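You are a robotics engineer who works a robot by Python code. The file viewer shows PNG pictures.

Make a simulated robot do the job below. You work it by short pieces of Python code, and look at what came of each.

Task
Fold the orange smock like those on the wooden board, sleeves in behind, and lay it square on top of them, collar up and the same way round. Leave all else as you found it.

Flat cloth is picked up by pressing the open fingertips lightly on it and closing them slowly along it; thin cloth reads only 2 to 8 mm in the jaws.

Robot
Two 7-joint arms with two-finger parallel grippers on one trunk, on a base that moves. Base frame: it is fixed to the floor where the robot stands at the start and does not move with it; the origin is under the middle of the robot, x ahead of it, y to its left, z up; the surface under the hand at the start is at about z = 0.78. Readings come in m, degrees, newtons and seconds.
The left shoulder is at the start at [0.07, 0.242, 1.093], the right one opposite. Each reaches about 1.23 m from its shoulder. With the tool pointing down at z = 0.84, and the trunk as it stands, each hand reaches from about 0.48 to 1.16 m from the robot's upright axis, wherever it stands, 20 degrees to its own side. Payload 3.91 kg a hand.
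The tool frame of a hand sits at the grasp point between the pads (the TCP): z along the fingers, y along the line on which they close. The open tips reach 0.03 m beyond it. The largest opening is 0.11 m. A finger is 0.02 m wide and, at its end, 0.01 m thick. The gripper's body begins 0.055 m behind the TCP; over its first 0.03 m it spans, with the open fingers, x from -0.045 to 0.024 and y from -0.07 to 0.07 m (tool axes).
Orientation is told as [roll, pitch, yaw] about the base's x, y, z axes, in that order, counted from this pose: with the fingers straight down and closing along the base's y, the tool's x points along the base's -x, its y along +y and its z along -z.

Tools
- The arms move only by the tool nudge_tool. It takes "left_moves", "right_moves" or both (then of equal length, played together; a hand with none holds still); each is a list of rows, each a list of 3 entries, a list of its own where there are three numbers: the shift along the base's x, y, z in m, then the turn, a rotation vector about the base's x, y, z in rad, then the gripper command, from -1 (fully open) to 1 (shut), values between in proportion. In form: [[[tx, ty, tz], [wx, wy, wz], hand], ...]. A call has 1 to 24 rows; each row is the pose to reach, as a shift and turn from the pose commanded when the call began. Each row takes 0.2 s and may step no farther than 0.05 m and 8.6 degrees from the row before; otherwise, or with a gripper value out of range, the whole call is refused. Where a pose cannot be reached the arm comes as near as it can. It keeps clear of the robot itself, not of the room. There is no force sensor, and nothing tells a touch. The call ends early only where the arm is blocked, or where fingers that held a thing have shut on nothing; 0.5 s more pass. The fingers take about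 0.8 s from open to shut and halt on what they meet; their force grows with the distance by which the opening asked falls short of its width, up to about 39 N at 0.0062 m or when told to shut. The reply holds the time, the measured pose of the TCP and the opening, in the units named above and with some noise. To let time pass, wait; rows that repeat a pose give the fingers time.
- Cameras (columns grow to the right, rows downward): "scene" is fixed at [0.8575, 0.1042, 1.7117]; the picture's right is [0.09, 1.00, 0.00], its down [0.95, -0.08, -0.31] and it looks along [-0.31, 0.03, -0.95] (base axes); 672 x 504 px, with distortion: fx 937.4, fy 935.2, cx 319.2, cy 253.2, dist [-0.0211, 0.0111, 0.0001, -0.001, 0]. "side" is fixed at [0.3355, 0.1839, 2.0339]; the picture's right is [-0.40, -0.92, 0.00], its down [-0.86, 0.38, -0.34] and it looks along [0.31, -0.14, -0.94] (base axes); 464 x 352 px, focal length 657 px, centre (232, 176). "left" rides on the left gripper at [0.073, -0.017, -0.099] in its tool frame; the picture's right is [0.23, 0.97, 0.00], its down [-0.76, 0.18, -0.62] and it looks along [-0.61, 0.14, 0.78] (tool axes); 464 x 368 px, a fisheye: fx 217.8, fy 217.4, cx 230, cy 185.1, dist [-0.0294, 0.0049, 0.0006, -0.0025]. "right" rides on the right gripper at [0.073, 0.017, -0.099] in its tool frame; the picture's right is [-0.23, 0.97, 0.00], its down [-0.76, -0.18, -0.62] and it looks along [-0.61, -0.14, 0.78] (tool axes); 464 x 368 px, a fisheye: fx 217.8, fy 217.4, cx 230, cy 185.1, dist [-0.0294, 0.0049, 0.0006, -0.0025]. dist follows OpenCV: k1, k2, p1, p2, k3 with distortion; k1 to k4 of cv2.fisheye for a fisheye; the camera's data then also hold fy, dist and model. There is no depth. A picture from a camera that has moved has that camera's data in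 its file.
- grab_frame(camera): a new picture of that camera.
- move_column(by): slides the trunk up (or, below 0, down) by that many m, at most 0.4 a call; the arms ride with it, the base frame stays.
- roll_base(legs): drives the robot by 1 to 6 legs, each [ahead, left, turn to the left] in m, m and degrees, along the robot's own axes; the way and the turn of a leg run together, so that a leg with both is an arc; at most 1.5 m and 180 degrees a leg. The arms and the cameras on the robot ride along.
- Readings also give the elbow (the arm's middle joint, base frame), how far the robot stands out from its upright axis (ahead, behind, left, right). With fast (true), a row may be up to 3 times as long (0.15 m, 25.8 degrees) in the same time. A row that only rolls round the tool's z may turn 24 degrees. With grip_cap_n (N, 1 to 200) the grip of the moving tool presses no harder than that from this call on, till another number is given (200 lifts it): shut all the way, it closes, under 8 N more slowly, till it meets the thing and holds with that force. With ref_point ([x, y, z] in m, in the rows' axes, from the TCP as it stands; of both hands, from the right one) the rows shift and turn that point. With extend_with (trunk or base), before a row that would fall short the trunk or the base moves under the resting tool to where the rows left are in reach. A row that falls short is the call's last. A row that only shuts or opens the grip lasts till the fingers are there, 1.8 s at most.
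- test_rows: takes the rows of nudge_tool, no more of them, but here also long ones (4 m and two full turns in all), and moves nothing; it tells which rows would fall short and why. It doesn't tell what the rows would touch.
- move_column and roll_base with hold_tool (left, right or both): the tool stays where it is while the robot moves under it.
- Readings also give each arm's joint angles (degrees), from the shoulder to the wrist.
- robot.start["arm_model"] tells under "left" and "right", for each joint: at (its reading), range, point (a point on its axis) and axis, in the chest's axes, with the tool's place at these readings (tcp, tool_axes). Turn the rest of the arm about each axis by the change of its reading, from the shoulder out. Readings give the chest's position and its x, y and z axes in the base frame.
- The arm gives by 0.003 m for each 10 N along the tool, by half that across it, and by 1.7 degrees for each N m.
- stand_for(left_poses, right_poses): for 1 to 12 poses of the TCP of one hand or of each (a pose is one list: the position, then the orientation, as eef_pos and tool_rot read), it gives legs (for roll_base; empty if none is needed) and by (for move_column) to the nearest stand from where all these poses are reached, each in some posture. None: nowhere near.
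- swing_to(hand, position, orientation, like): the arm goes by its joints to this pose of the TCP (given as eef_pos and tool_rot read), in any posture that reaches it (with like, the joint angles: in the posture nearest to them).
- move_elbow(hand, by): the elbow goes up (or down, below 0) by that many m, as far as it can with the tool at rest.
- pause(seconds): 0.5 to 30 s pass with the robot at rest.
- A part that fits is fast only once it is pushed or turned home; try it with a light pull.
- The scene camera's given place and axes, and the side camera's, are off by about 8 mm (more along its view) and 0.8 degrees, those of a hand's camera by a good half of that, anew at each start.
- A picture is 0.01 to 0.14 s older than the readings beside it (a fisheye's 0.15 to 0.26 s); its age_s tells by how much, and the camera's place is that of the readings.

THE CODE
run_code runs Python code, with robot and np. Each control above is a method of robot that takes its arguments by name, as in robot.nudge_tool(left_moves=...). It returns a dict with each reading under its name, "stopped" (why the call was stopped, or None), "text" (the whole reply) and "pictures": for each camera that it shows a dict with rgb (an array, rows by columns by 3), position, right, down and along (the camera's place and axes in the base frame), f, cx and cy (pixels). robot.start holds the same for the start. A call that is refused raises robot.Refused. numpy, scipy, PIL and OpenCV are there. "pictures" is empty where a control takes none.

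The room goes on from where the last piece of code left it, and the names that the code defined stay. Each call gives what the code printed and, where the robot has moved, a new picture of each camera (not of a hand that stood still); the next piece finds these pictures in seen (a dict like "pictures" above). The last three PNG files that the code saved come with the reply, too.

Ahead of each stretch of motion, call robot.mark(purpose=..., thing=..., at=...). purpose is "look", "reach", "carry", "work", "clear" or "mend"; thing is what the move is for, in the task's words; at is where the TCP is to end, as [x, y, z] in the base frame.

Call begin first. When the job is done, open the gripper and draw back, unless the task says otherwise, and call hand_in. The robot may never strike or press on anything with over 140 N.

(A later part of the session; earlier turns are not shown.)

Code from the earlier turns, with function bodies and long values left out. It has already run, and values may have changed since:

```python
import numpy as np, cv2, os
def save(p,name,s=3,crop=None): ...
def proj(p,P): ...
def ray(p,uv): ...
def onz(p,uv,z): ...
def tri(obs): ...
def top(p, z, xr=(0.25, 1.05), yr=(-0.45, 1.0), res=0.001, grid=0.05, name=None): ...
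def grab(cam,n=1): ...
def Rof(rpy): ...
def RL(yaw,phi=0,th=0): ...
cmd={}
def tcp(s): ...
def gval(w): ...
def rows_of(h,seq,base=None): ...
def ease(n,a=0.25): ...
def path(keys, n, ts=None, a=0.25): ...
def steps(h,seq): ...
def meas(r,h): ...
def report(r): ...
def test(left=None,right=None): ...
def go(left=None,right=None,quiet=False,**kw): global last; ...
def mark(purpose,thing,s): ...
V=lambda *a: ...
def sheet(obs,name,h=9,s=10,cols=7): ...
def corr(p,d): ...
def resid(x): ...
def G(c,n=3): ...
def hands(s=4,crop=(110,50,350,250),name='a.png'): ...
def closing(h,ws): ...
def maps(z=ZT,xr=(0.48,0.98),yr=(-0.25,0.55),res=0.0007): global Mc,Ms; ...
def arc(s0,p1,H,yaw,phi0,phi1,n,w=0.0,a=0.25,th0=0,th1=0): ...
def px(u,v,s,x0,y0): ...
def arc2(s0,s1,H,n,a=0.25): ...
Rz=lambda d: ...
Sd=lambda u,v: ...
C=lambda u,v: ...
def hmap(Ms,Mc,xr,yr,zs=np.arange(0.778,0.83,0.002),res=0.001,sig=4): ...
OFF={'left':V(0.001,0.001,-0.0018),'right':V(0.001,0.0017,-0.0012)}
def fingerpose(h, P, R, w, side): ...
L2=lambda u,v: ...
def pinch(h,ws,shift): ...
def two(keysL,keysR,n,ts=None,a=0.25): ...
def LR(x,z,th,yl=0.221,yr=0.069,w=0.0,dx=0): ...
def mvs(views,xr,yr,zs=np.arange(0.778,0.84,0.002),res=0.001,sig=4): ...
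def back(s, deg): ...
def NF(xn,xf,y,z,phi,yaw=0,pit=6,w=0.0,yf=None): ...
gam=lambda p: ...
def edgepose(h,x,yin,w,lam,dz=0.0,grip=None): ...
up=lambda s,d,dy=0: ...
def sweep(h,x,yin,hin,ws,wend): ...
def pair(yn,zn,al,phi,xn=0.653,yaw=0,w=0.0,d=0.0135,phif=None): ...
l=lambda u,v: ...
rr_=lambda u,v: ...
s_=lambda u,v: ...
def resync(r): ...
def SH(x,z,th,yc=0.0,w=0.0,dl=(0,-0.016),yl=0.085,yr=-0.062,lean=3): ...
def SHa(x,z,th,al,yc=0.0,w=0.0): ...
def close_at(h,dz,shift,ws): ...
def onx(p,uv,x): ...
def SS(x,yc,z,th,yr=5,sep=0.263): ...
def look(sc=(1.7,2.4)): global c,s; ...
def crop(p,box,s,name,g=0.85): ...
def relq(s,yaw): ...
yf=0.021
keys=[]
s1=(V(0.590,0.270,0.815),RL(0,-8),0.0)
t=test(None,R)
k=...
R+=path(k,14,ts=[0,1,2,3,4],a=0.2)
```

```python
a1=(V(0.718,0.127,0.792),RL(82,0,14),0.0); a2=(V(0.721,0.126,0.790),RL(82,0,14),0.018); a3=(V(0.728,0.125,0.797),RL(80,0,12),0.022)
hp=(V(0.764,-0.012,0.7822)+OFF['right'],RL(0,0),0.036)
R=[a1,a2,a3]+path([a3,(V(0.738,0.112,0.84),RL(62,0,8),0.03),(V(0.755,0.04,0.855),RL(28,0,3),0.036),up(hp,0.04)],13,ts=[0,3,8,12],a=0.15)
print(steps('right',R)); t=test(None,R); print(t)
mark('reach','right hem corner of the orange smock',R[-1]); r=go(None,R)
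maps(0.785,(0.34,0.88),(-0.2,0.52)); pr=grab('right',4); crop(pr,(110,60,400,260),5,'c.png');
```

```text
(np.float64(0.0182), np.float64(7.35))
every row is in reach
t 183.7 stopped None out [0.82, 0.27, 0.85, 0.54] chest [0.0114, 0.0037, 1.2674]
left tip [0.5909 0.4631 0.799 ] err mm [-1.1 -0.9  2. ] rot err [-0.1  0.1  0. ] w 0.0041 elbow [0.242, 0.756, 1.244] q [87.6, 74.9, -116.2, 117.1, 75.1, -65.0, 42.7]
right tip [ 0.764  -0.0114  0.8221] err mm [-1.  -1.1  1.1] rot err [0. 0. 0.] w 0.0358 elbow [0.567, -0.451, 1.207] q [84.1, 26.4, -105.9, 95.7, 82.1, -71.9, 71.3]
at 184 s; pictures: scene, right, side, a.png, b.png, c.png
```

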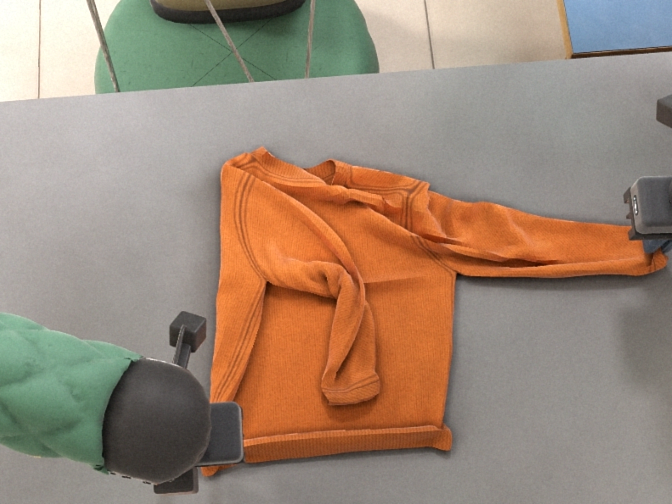

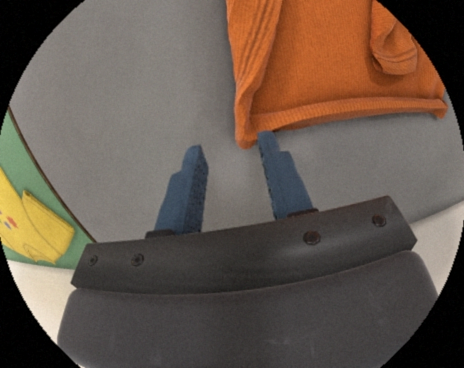

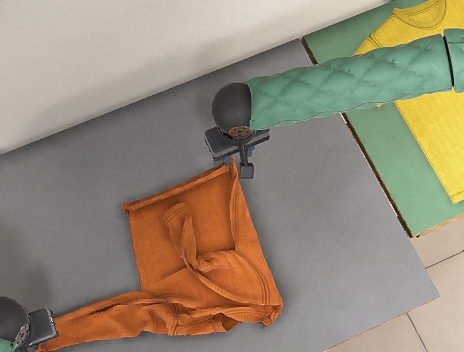

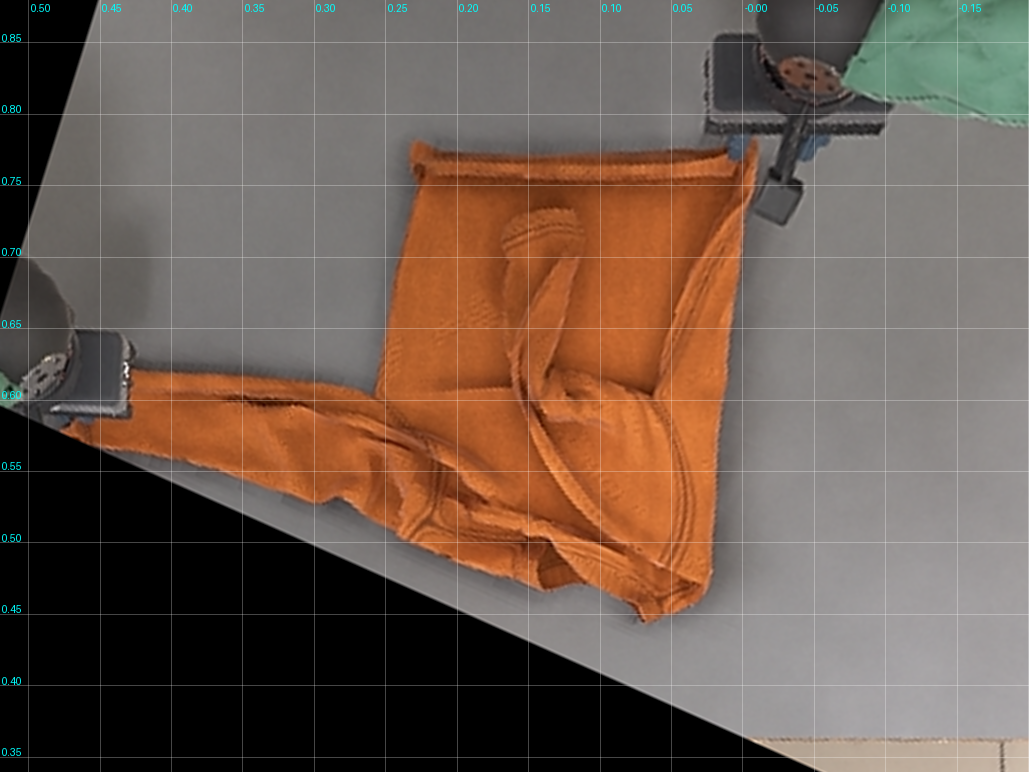

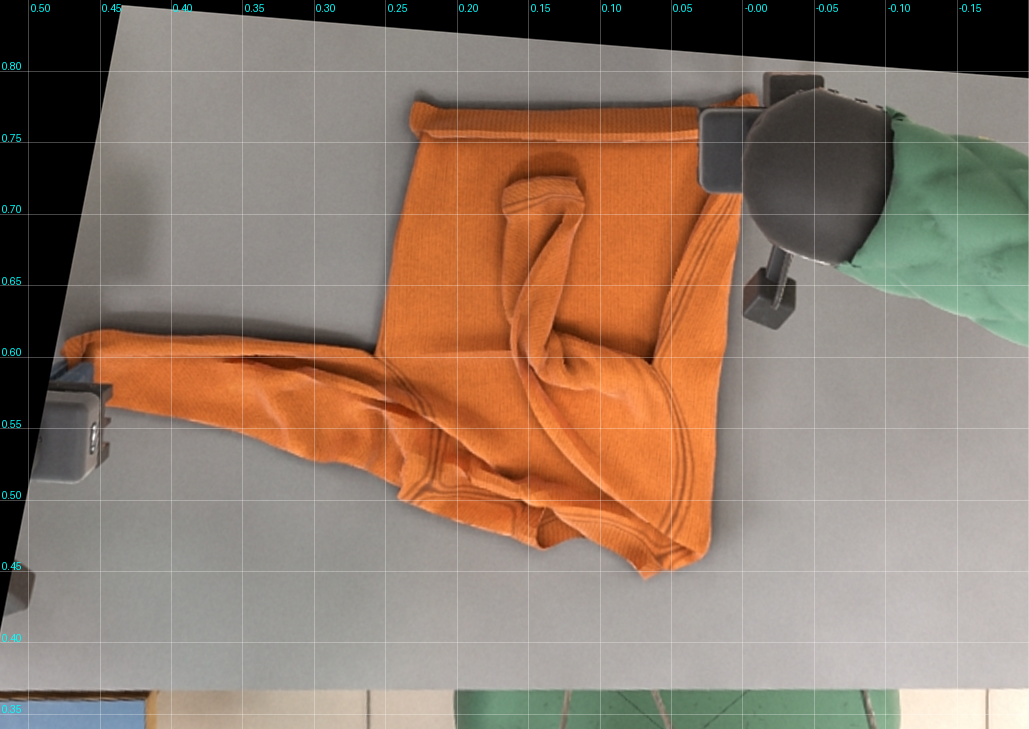

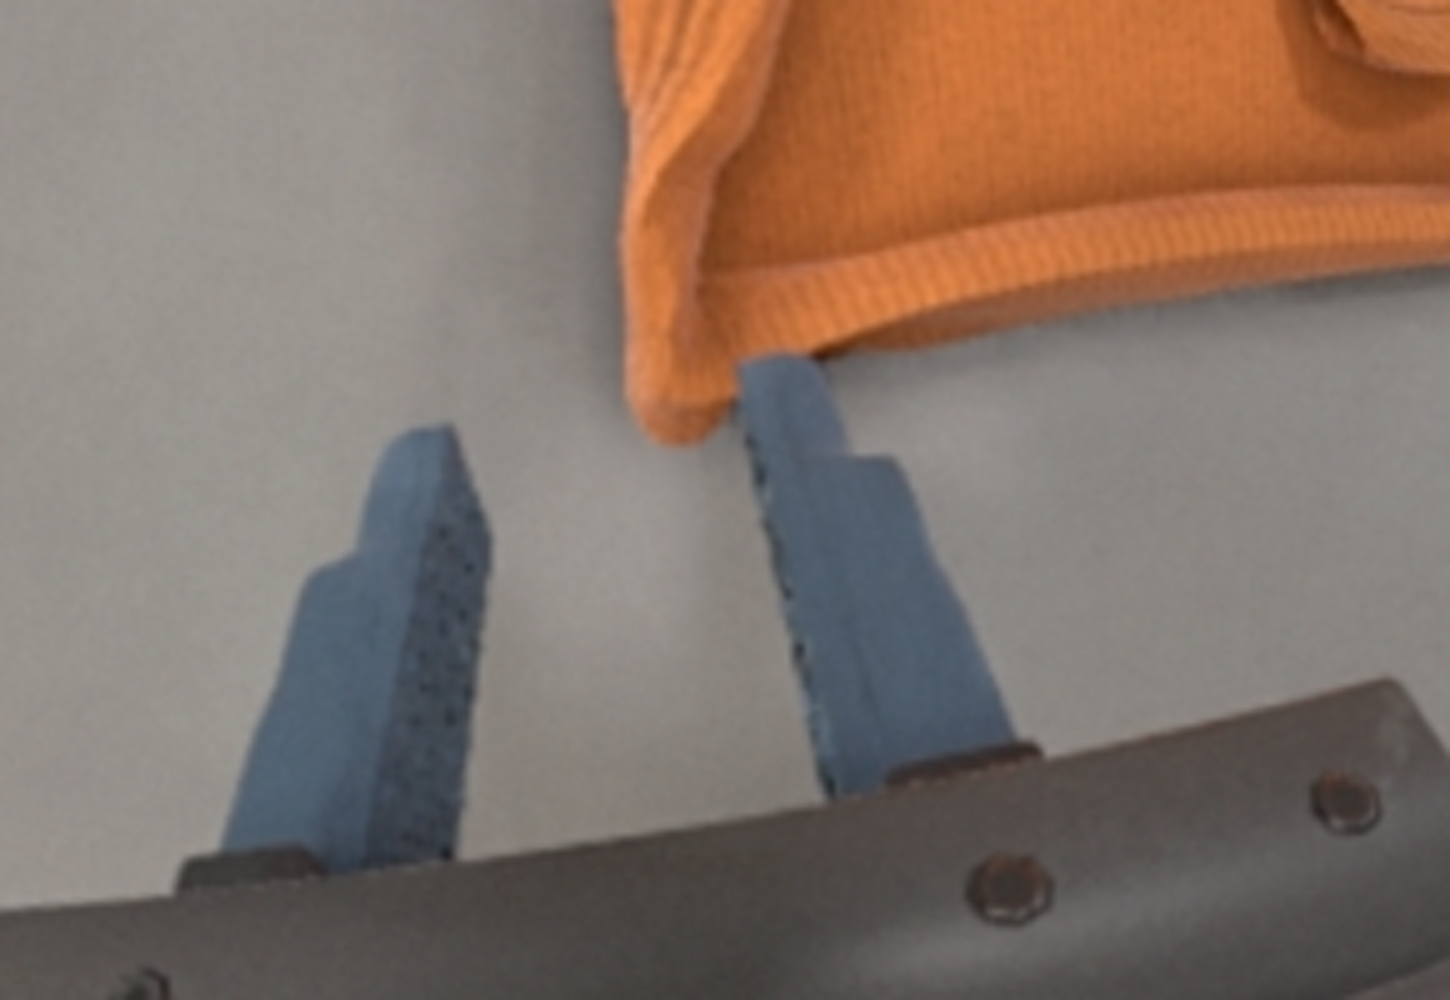

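```python
hp=(V(0.765,-0.007,0.7835)+OFF['right'],RL(0,0),0.036)
R=path([cmd['right'],hp],4)
R+=[(hp[0]+V(0,0.008*(0.036-w)/0.036,0),hp[1],w) for w in (0.028,0.020,0.012,0.005,0.0)]
R+=[up(R[-1],0.0005)]
mark('reach','right hem corner of the orange smock',R[-1]); r=go(None,R)
if r['right_grip_width']>0.0015:
    k=[(V(0.769,0.014,0.803),RL(0,-8),0.0),(V(0.773,0.035,0.803),RL(0,-20),0.0),(V(0.775,0.050,0.792),RL(0,-30),0.0)]
    R=path([cmd['right']]+k,7,a=0.25); print(steps('right',R))
    mark('work','right hem corner of the orange smock',R[-1]); r=go(None,R)
maps(0.785,(0.34,0.88),(-0.2,0.52)); pr=grab('right',4); crop(pr,(110,20,400,220),5,'c.png');
```

```text
t 185.7 stopped None out [0.82, 0.27, 0.85, 0.52] chest [0.0113, 0.004, 1.2678]
left tip [0.591  0.463  0.7989] err mm [-1.  -1.   1.9] rot err [-0.1  0.1  0. ] w 0.0041 elbow [0.243, 0.756, 1.245] q [87.5, 74.9, -116.2, 117.1, 75.1, -64.9, 42.7]
right tip [0.7653 0.0009 0.784 ] err mm [-0.7 -1.8  1.2] rot err [-0.2  0.3  0. ] w 0.0029 elbow [0.571, -0.433, 1.185] q [81.7, 24.3, -106.7, 92.7, 80.7, -70.3, 71.1]
(np.float64(0.0153), np.float64(5.31))
t 187.6 stopped None out [0.83, 0.27, 0.85, 0.36] chest [0.0118, 0.0058, 1.2682]
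left tip [0.591  0.4629 0.7991] err mm [-1.  -1.1  2.1] rot err [-0.1  0.1  0. ] w 0.0041 elbow [0.243, 0.756, 1.245] q [87.6, 74.8, -116.2, 117.3, 74.9, -65.1, 43.0]
right tip [0.7742 0.0489 0.7936] err mm [-0.8 -1.1  1.6] rot err [ 0.1 -0.1 -0.2] w 0.0028 elbow [0.608, -0.269, 1.21] q [85.4, 6.4, -114.8, 79.7, 81.7, -92.8, 76.4]
at 188 s; pictures: scene, right, side, a.png, b.png, c.png
```

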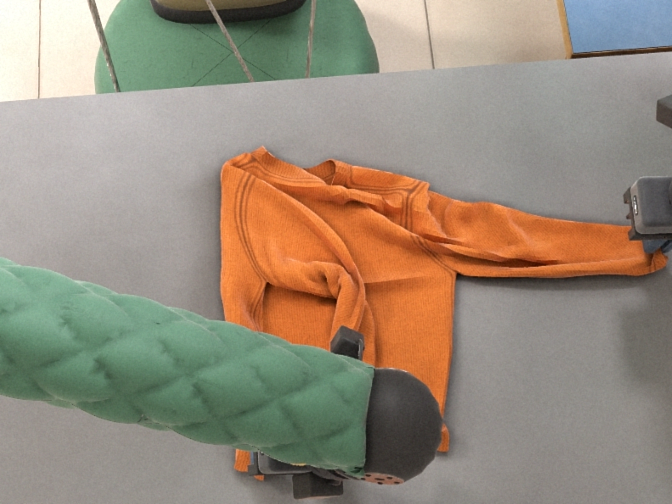

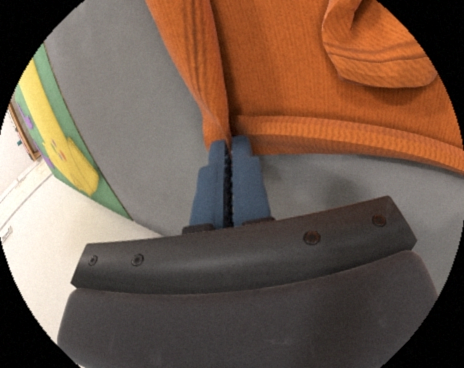

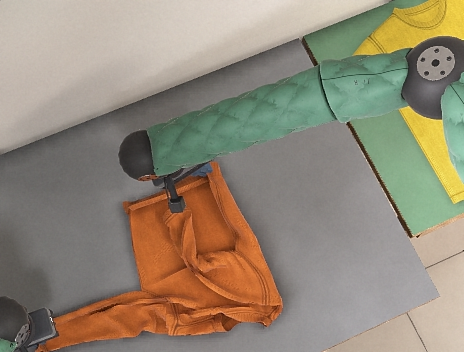

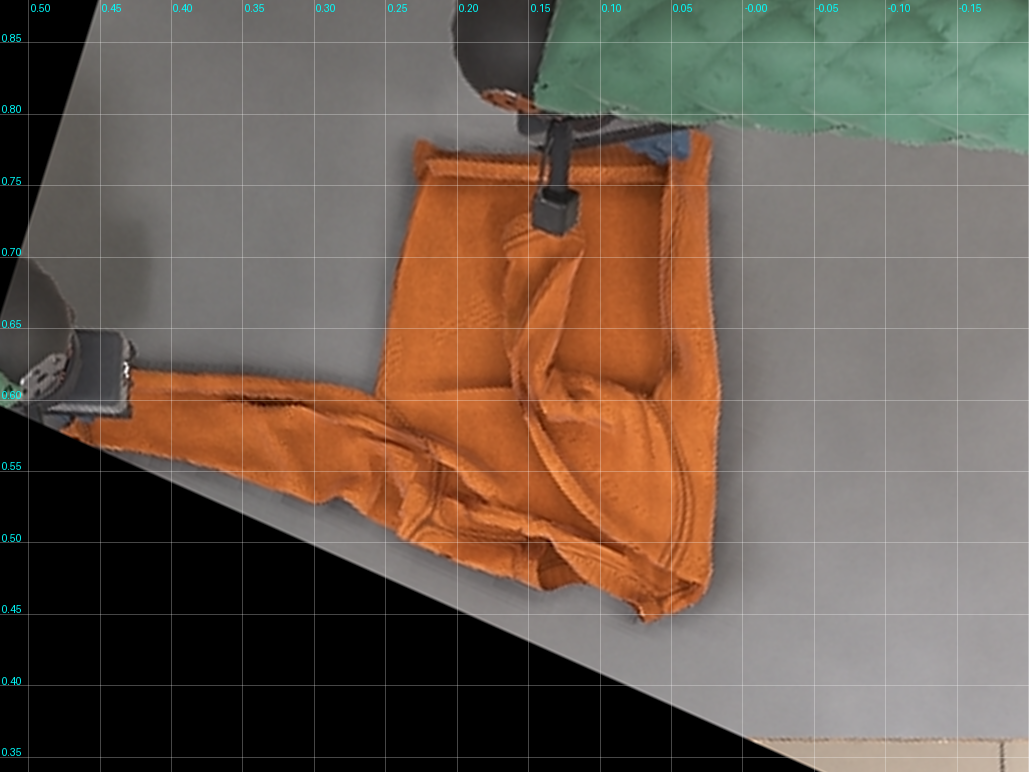

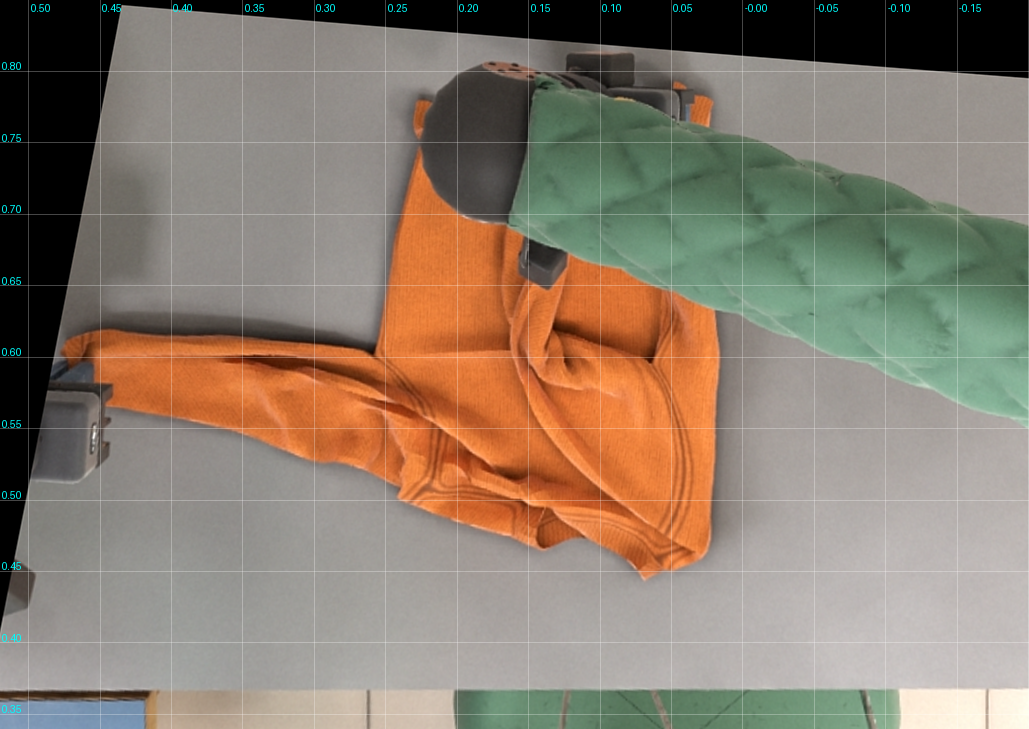

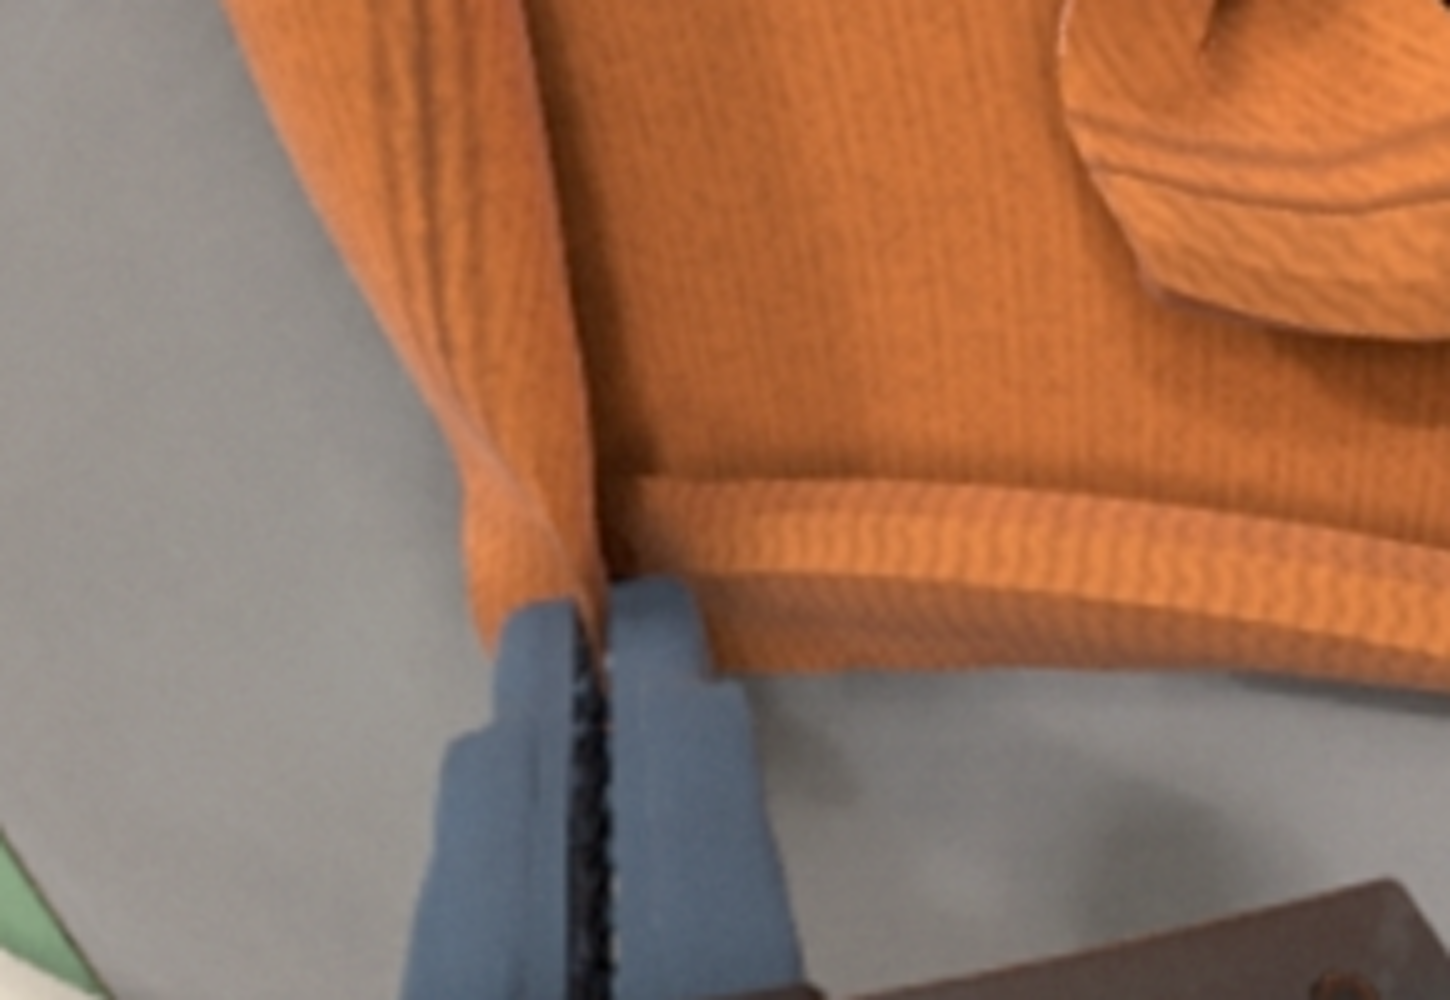

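```python
T=cmd['right'][0]
a=[(T+V(0,0.004,-0.002),RL(0,-30),0.012),(T+V(0,0.012,-0.002),RL(0,-30),0.014),(T+V(0,0.024,0.003),RL(0,-28),0.016)]
sp=(V(0.490,0.182,0.7818)+OFF['right'],RL(-19,0),0.055)
R=a+path([a[-1],(V(0.765,0.095,0.84),RL(-2,-20),0.025),(V(0.62,0.15,0.875),RL(-11,-8),0.045),up(sp,0.045)],14,ts=[0,2.5,7,12],a=0.2)
print(steps('right',R)); t=test(None,R); print(t)
mark('reach','left shoulder of the orange smock',R[-1]); r=go(None,R)
maps(0.785,(0.34,0.88),(-0.2,0.52)); pr=grab('right',4); crop(pr,(60,20,400,240),4,'c.png');
```

```text
(np.float64(0.0432), np.float64(3.38))
every row is in reach
t 191.6 stopped None out [0.7, 0.27, 0.85, 0.38] chest [0.0106, 0.0057, 1.2678]
left tip [0.5909 0.4631 0.7989] err mm [-1.1 -0.9  1.9] rot err [-0.1  0.1  0. ] w 0.0041 elbow [0.244, 0.755, 1.246] q [88.1, 74.7, -116.8, 117.1, 75.1, -64.9, 42.9]
right tip [0.49   0.1822 0.827 ] err mm [-1.  -1.5  1.4] rot err [-0.  -0.1 -0. ] w 0.0557 elbow [0.6, -0.295, 1.168] q [80.3, 9.3, -106.5, 114.5, 72.8, -77.9, 127.5]
at 192 s; pictures: scene, right, side, a.png, b.png, c.png
```

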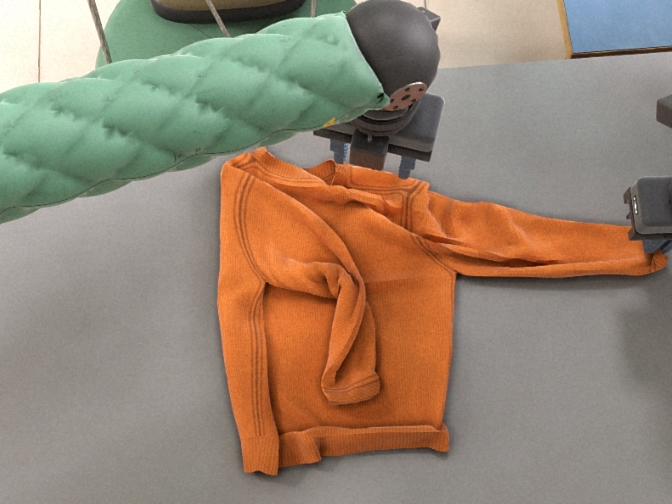

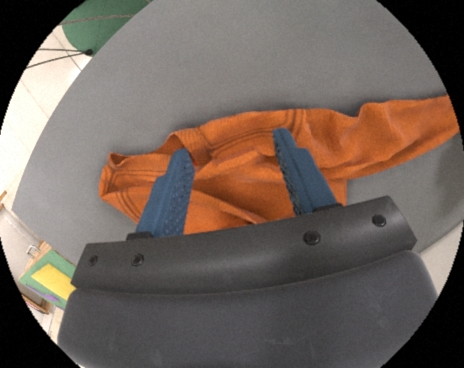

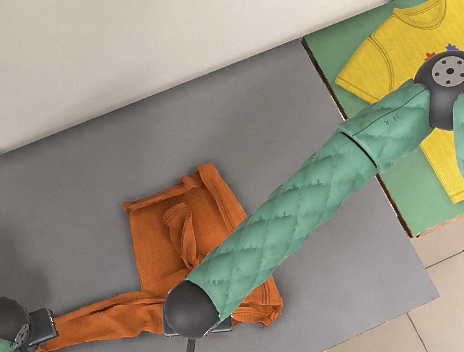

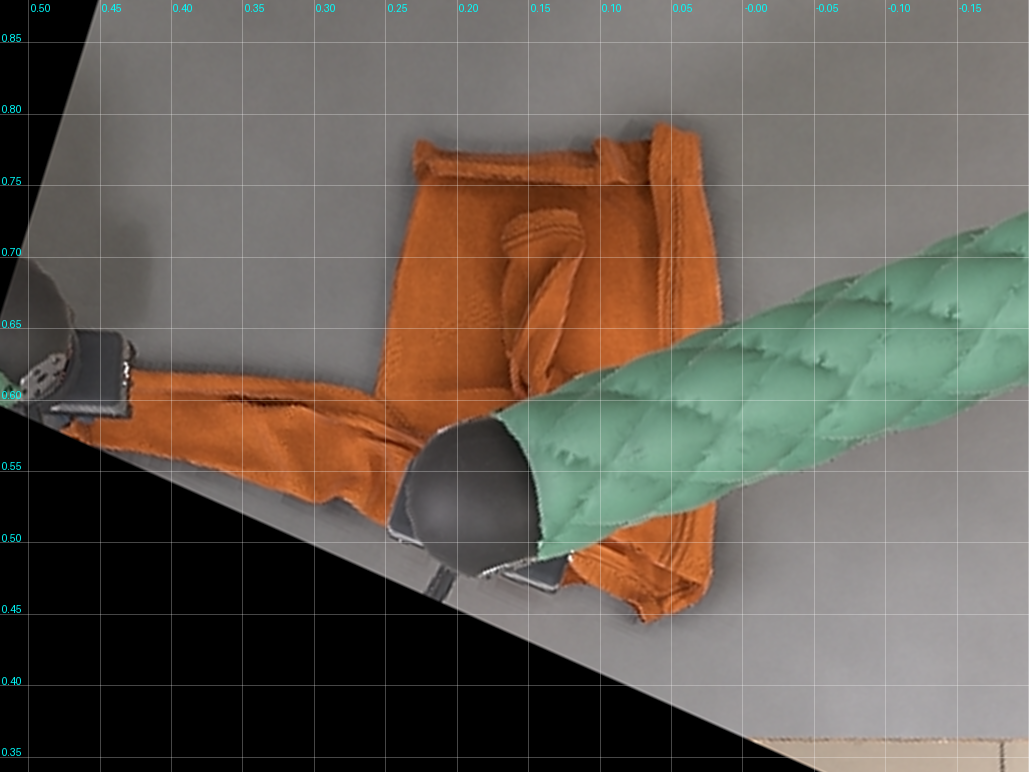

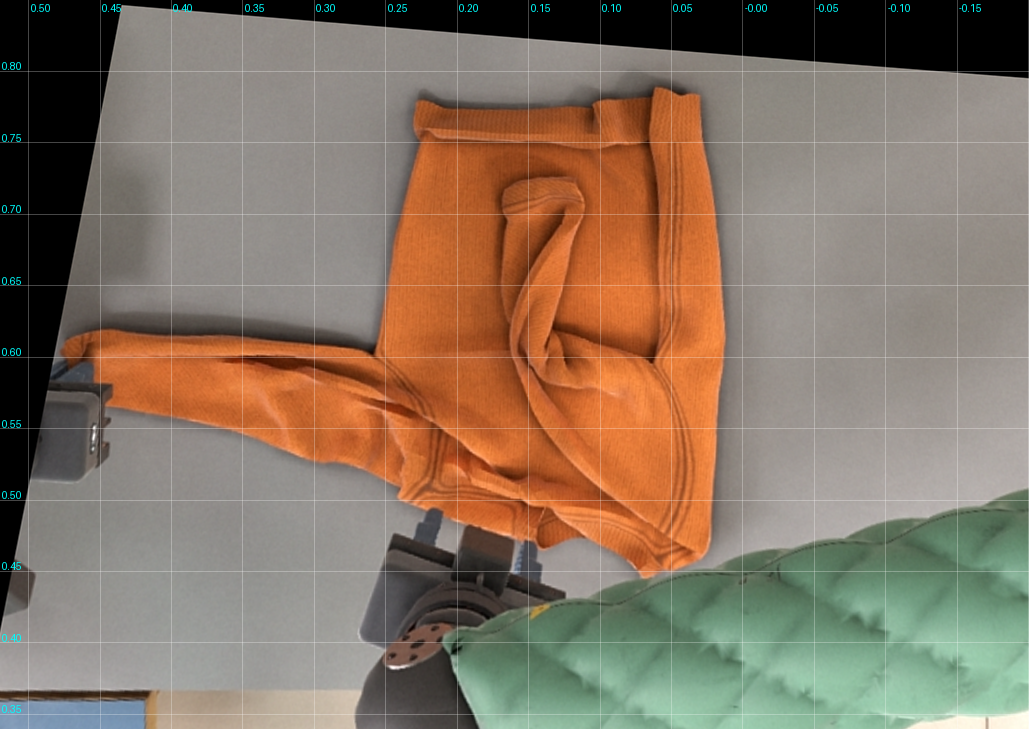

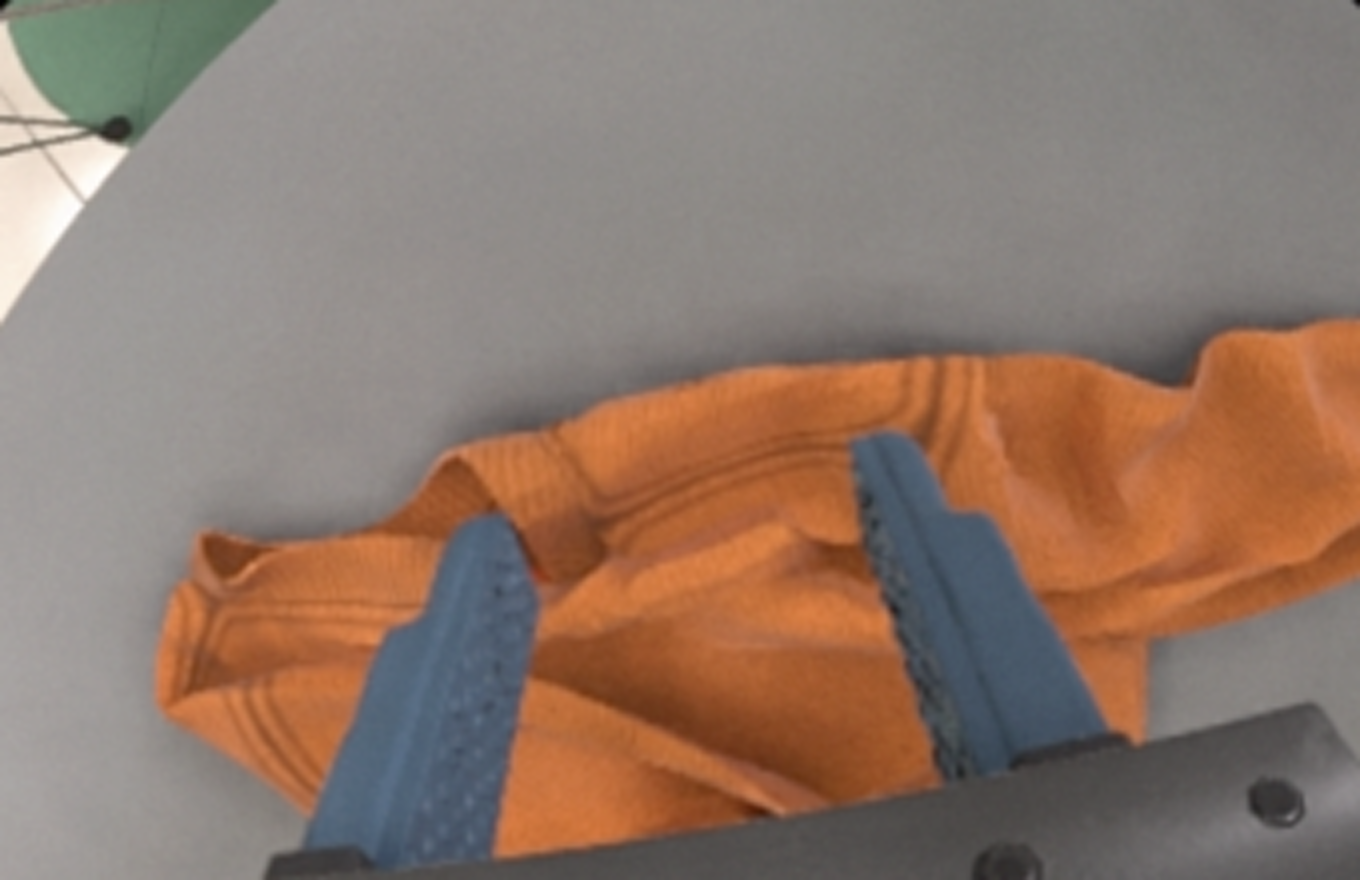

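```python
sp=(V(0.495,0.186,0.7822)+OFF['right'],RL(-12,0),0.048)
R=path([cmd['right'],sp],5)
se=(sp[0]+V(-0.040,0.003,0),RL(-16,0),0.050)
R+=path([sp,se],6,a=0.3)
mark('work','left shoulder of the orange smock',R[-1]); r=go(None,R)
maps(0.785,(0.34,0.88),(-0.2,0.52)); pr=grab('right',4); crop(pr,(60,20,400,240),4,'c.png');
```

```text
t 194.2 stopped None out [0.69, 0.27, 0.85, 0.36] chest [0.0104, 0.0059, 1.268]
left tip [0.5909 0.4631 0.799 ] err mm [-1.1 -0.9  2. ] rot err [-0.1  0.1  0. ] w 0.0041 elbow [0.245, 0.755, 1.246] q [88.1, 74.6, -116.8, 117.1, 75.1, -64.9, 43.0]
right tip [0.4555 0.1893 0.7829] err mm [-0.5 -1.4  1.9] rot err [-0.1  0.  -0. ] w 0.0487 elbow [0.594, -0.276, 1.134] q [76.9, 7.3, -109.4, 114.3, 68.5, -77.0, 127.9]
at 194 s; pictures: scene, right, side, a.png, b.png, c.png
```

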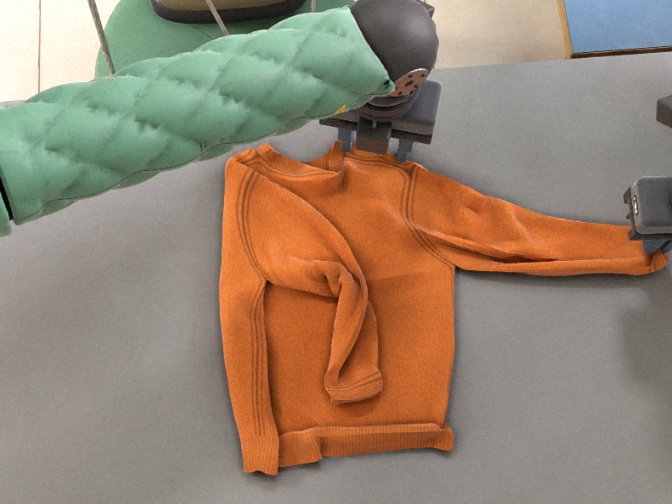

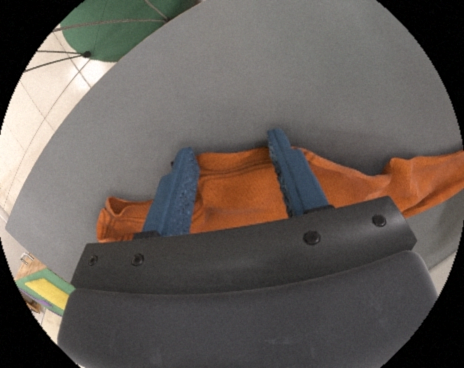

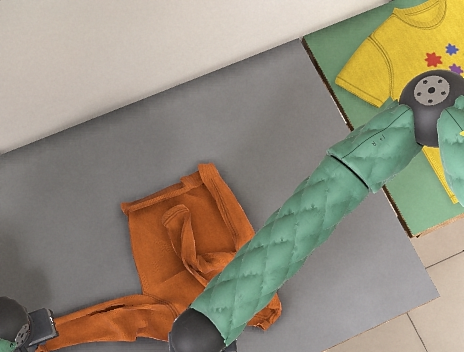

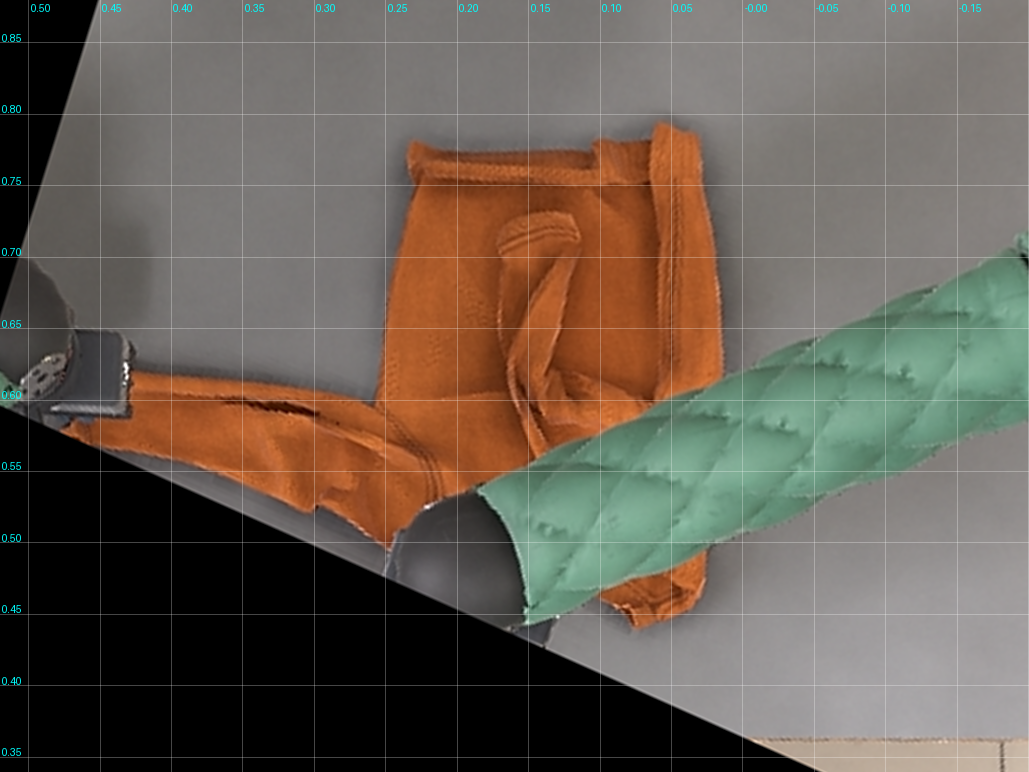

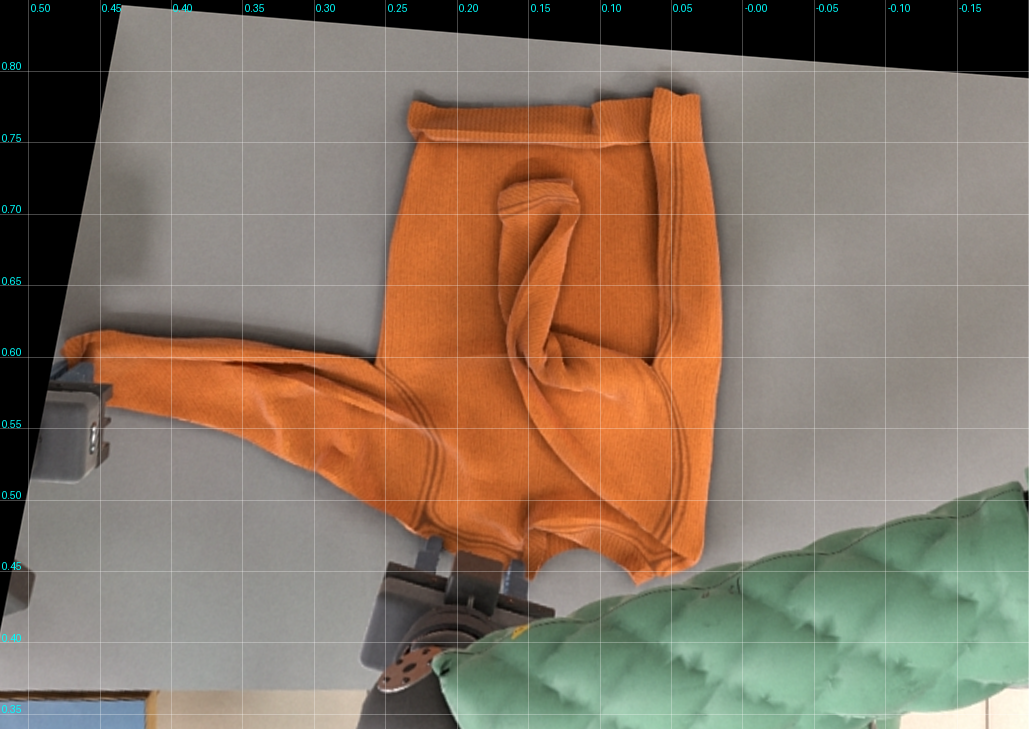

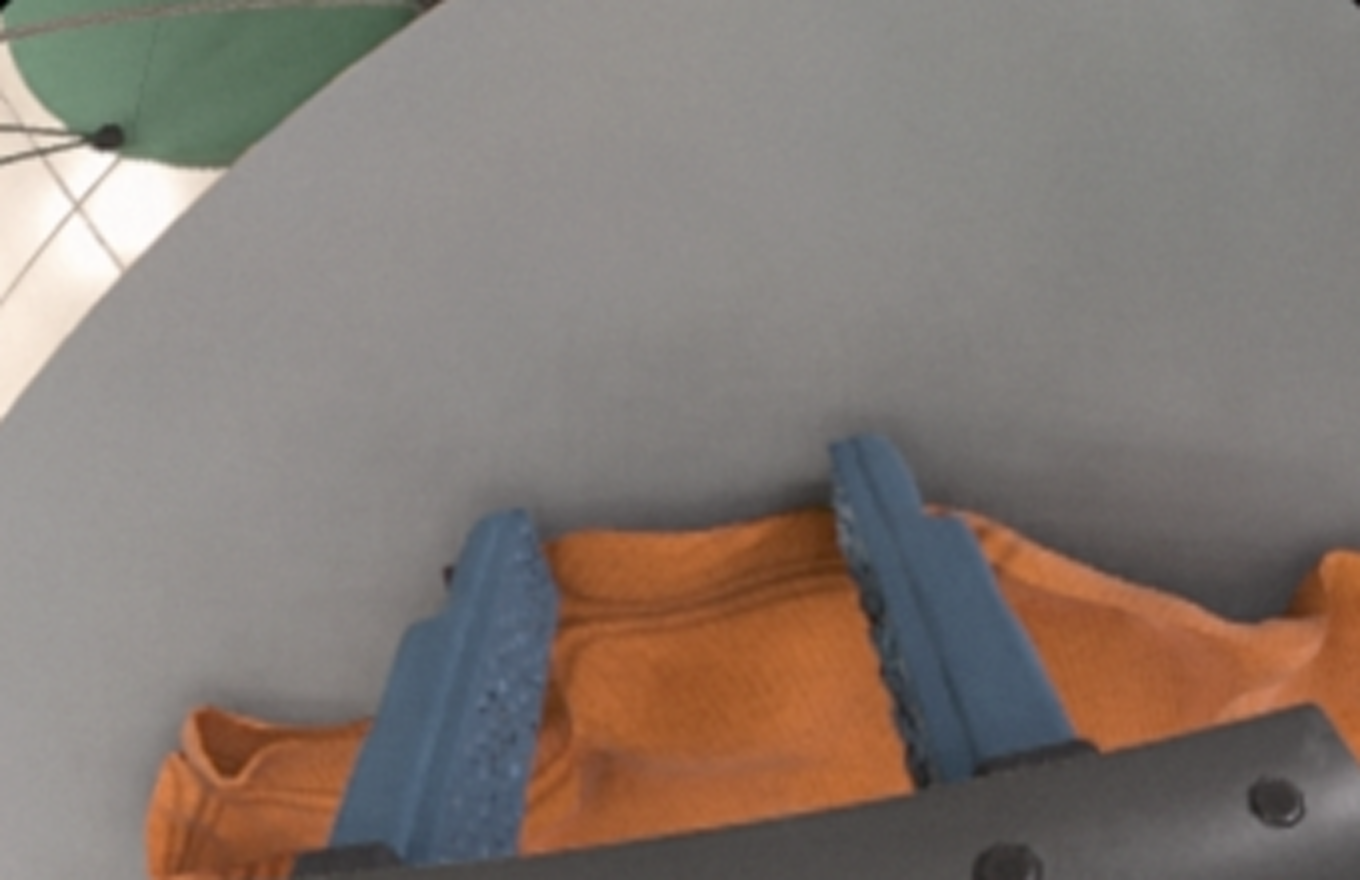

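```python
yf=0.194
keys=[]
for a,rr,ph,x in [(25,0.262,0,0.59),(55,0.252,0,0.586),(90,0.243,0,0.582),(125,0.240,3,0.578),(152,0.242,6,0.576),(170,0.247,8,0.576)]:
    t_=np.radians(a); keys.append((V(x,yf+rr*np.cos(t_),0.782+rr*np.sin(t_)),RL(0,ph),0.0))
L=[cmd['left']]*2+path([cmd['left']]+keys,22,a=0.2)
T=cmd['right'][0]
park=(V(0.43,-0.24,0.88),RL(70,4),0.036)
R=path([cmd['right'],(T+V(-0.006,0,0.035),RL(-8,0),0.048),(V(0.435,0.08,0.875),RL(15,0),0.042),park],16,ts=[0,2,5.5,14],a=0.15)
print(L[-1][0],steps('left',L),steps('right',R)); t=test(L,R+[R[-1]]*8); print(t)
if 'every row' in t:
    mark('work','left side of the orange smock',L[-1]); r=go(L,R)
maps(0.785,(0.34,0.88),(-0.2,0.45)); hands(2,(0,0,464,368),'c.png')
```

```text
[ 0.576      -0.04924751  0.8248911 ] (np.float64(0.0409), np.float64(1.05)) (np.float64(0.0437), np.float64(6.51))
every row is in reach
t 200.2 stopped None out [0.68, 0.27, 0.47, 0.81] chest [0.0109, -0.0034, 1.2685]
left tip [ 0.5753 -0.05    0.8269] err mm [-0.7 -0.8  2. ] rot err [-0.2  0.1  0. ] w 0.0041 elbow [0.59, 0.391, 1.226] q [86.8, 19.6, -112.0, 114.0, 77.9, -78.0, 97.1]
right tip [ 0.4297 -0.241   0.8811] err mm [-0.3 -1.   1.1] rot err [ 0.2  0.4 -0.1] w 0.0367 elbow [0.33, -0.718, 1.27] q [94.5, 64.7, -122.5, 144.7, 67.6, -68.4, 13.0]
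at 200 s; pictures: scene, right, left, side, a.png, b.png, c.png
```

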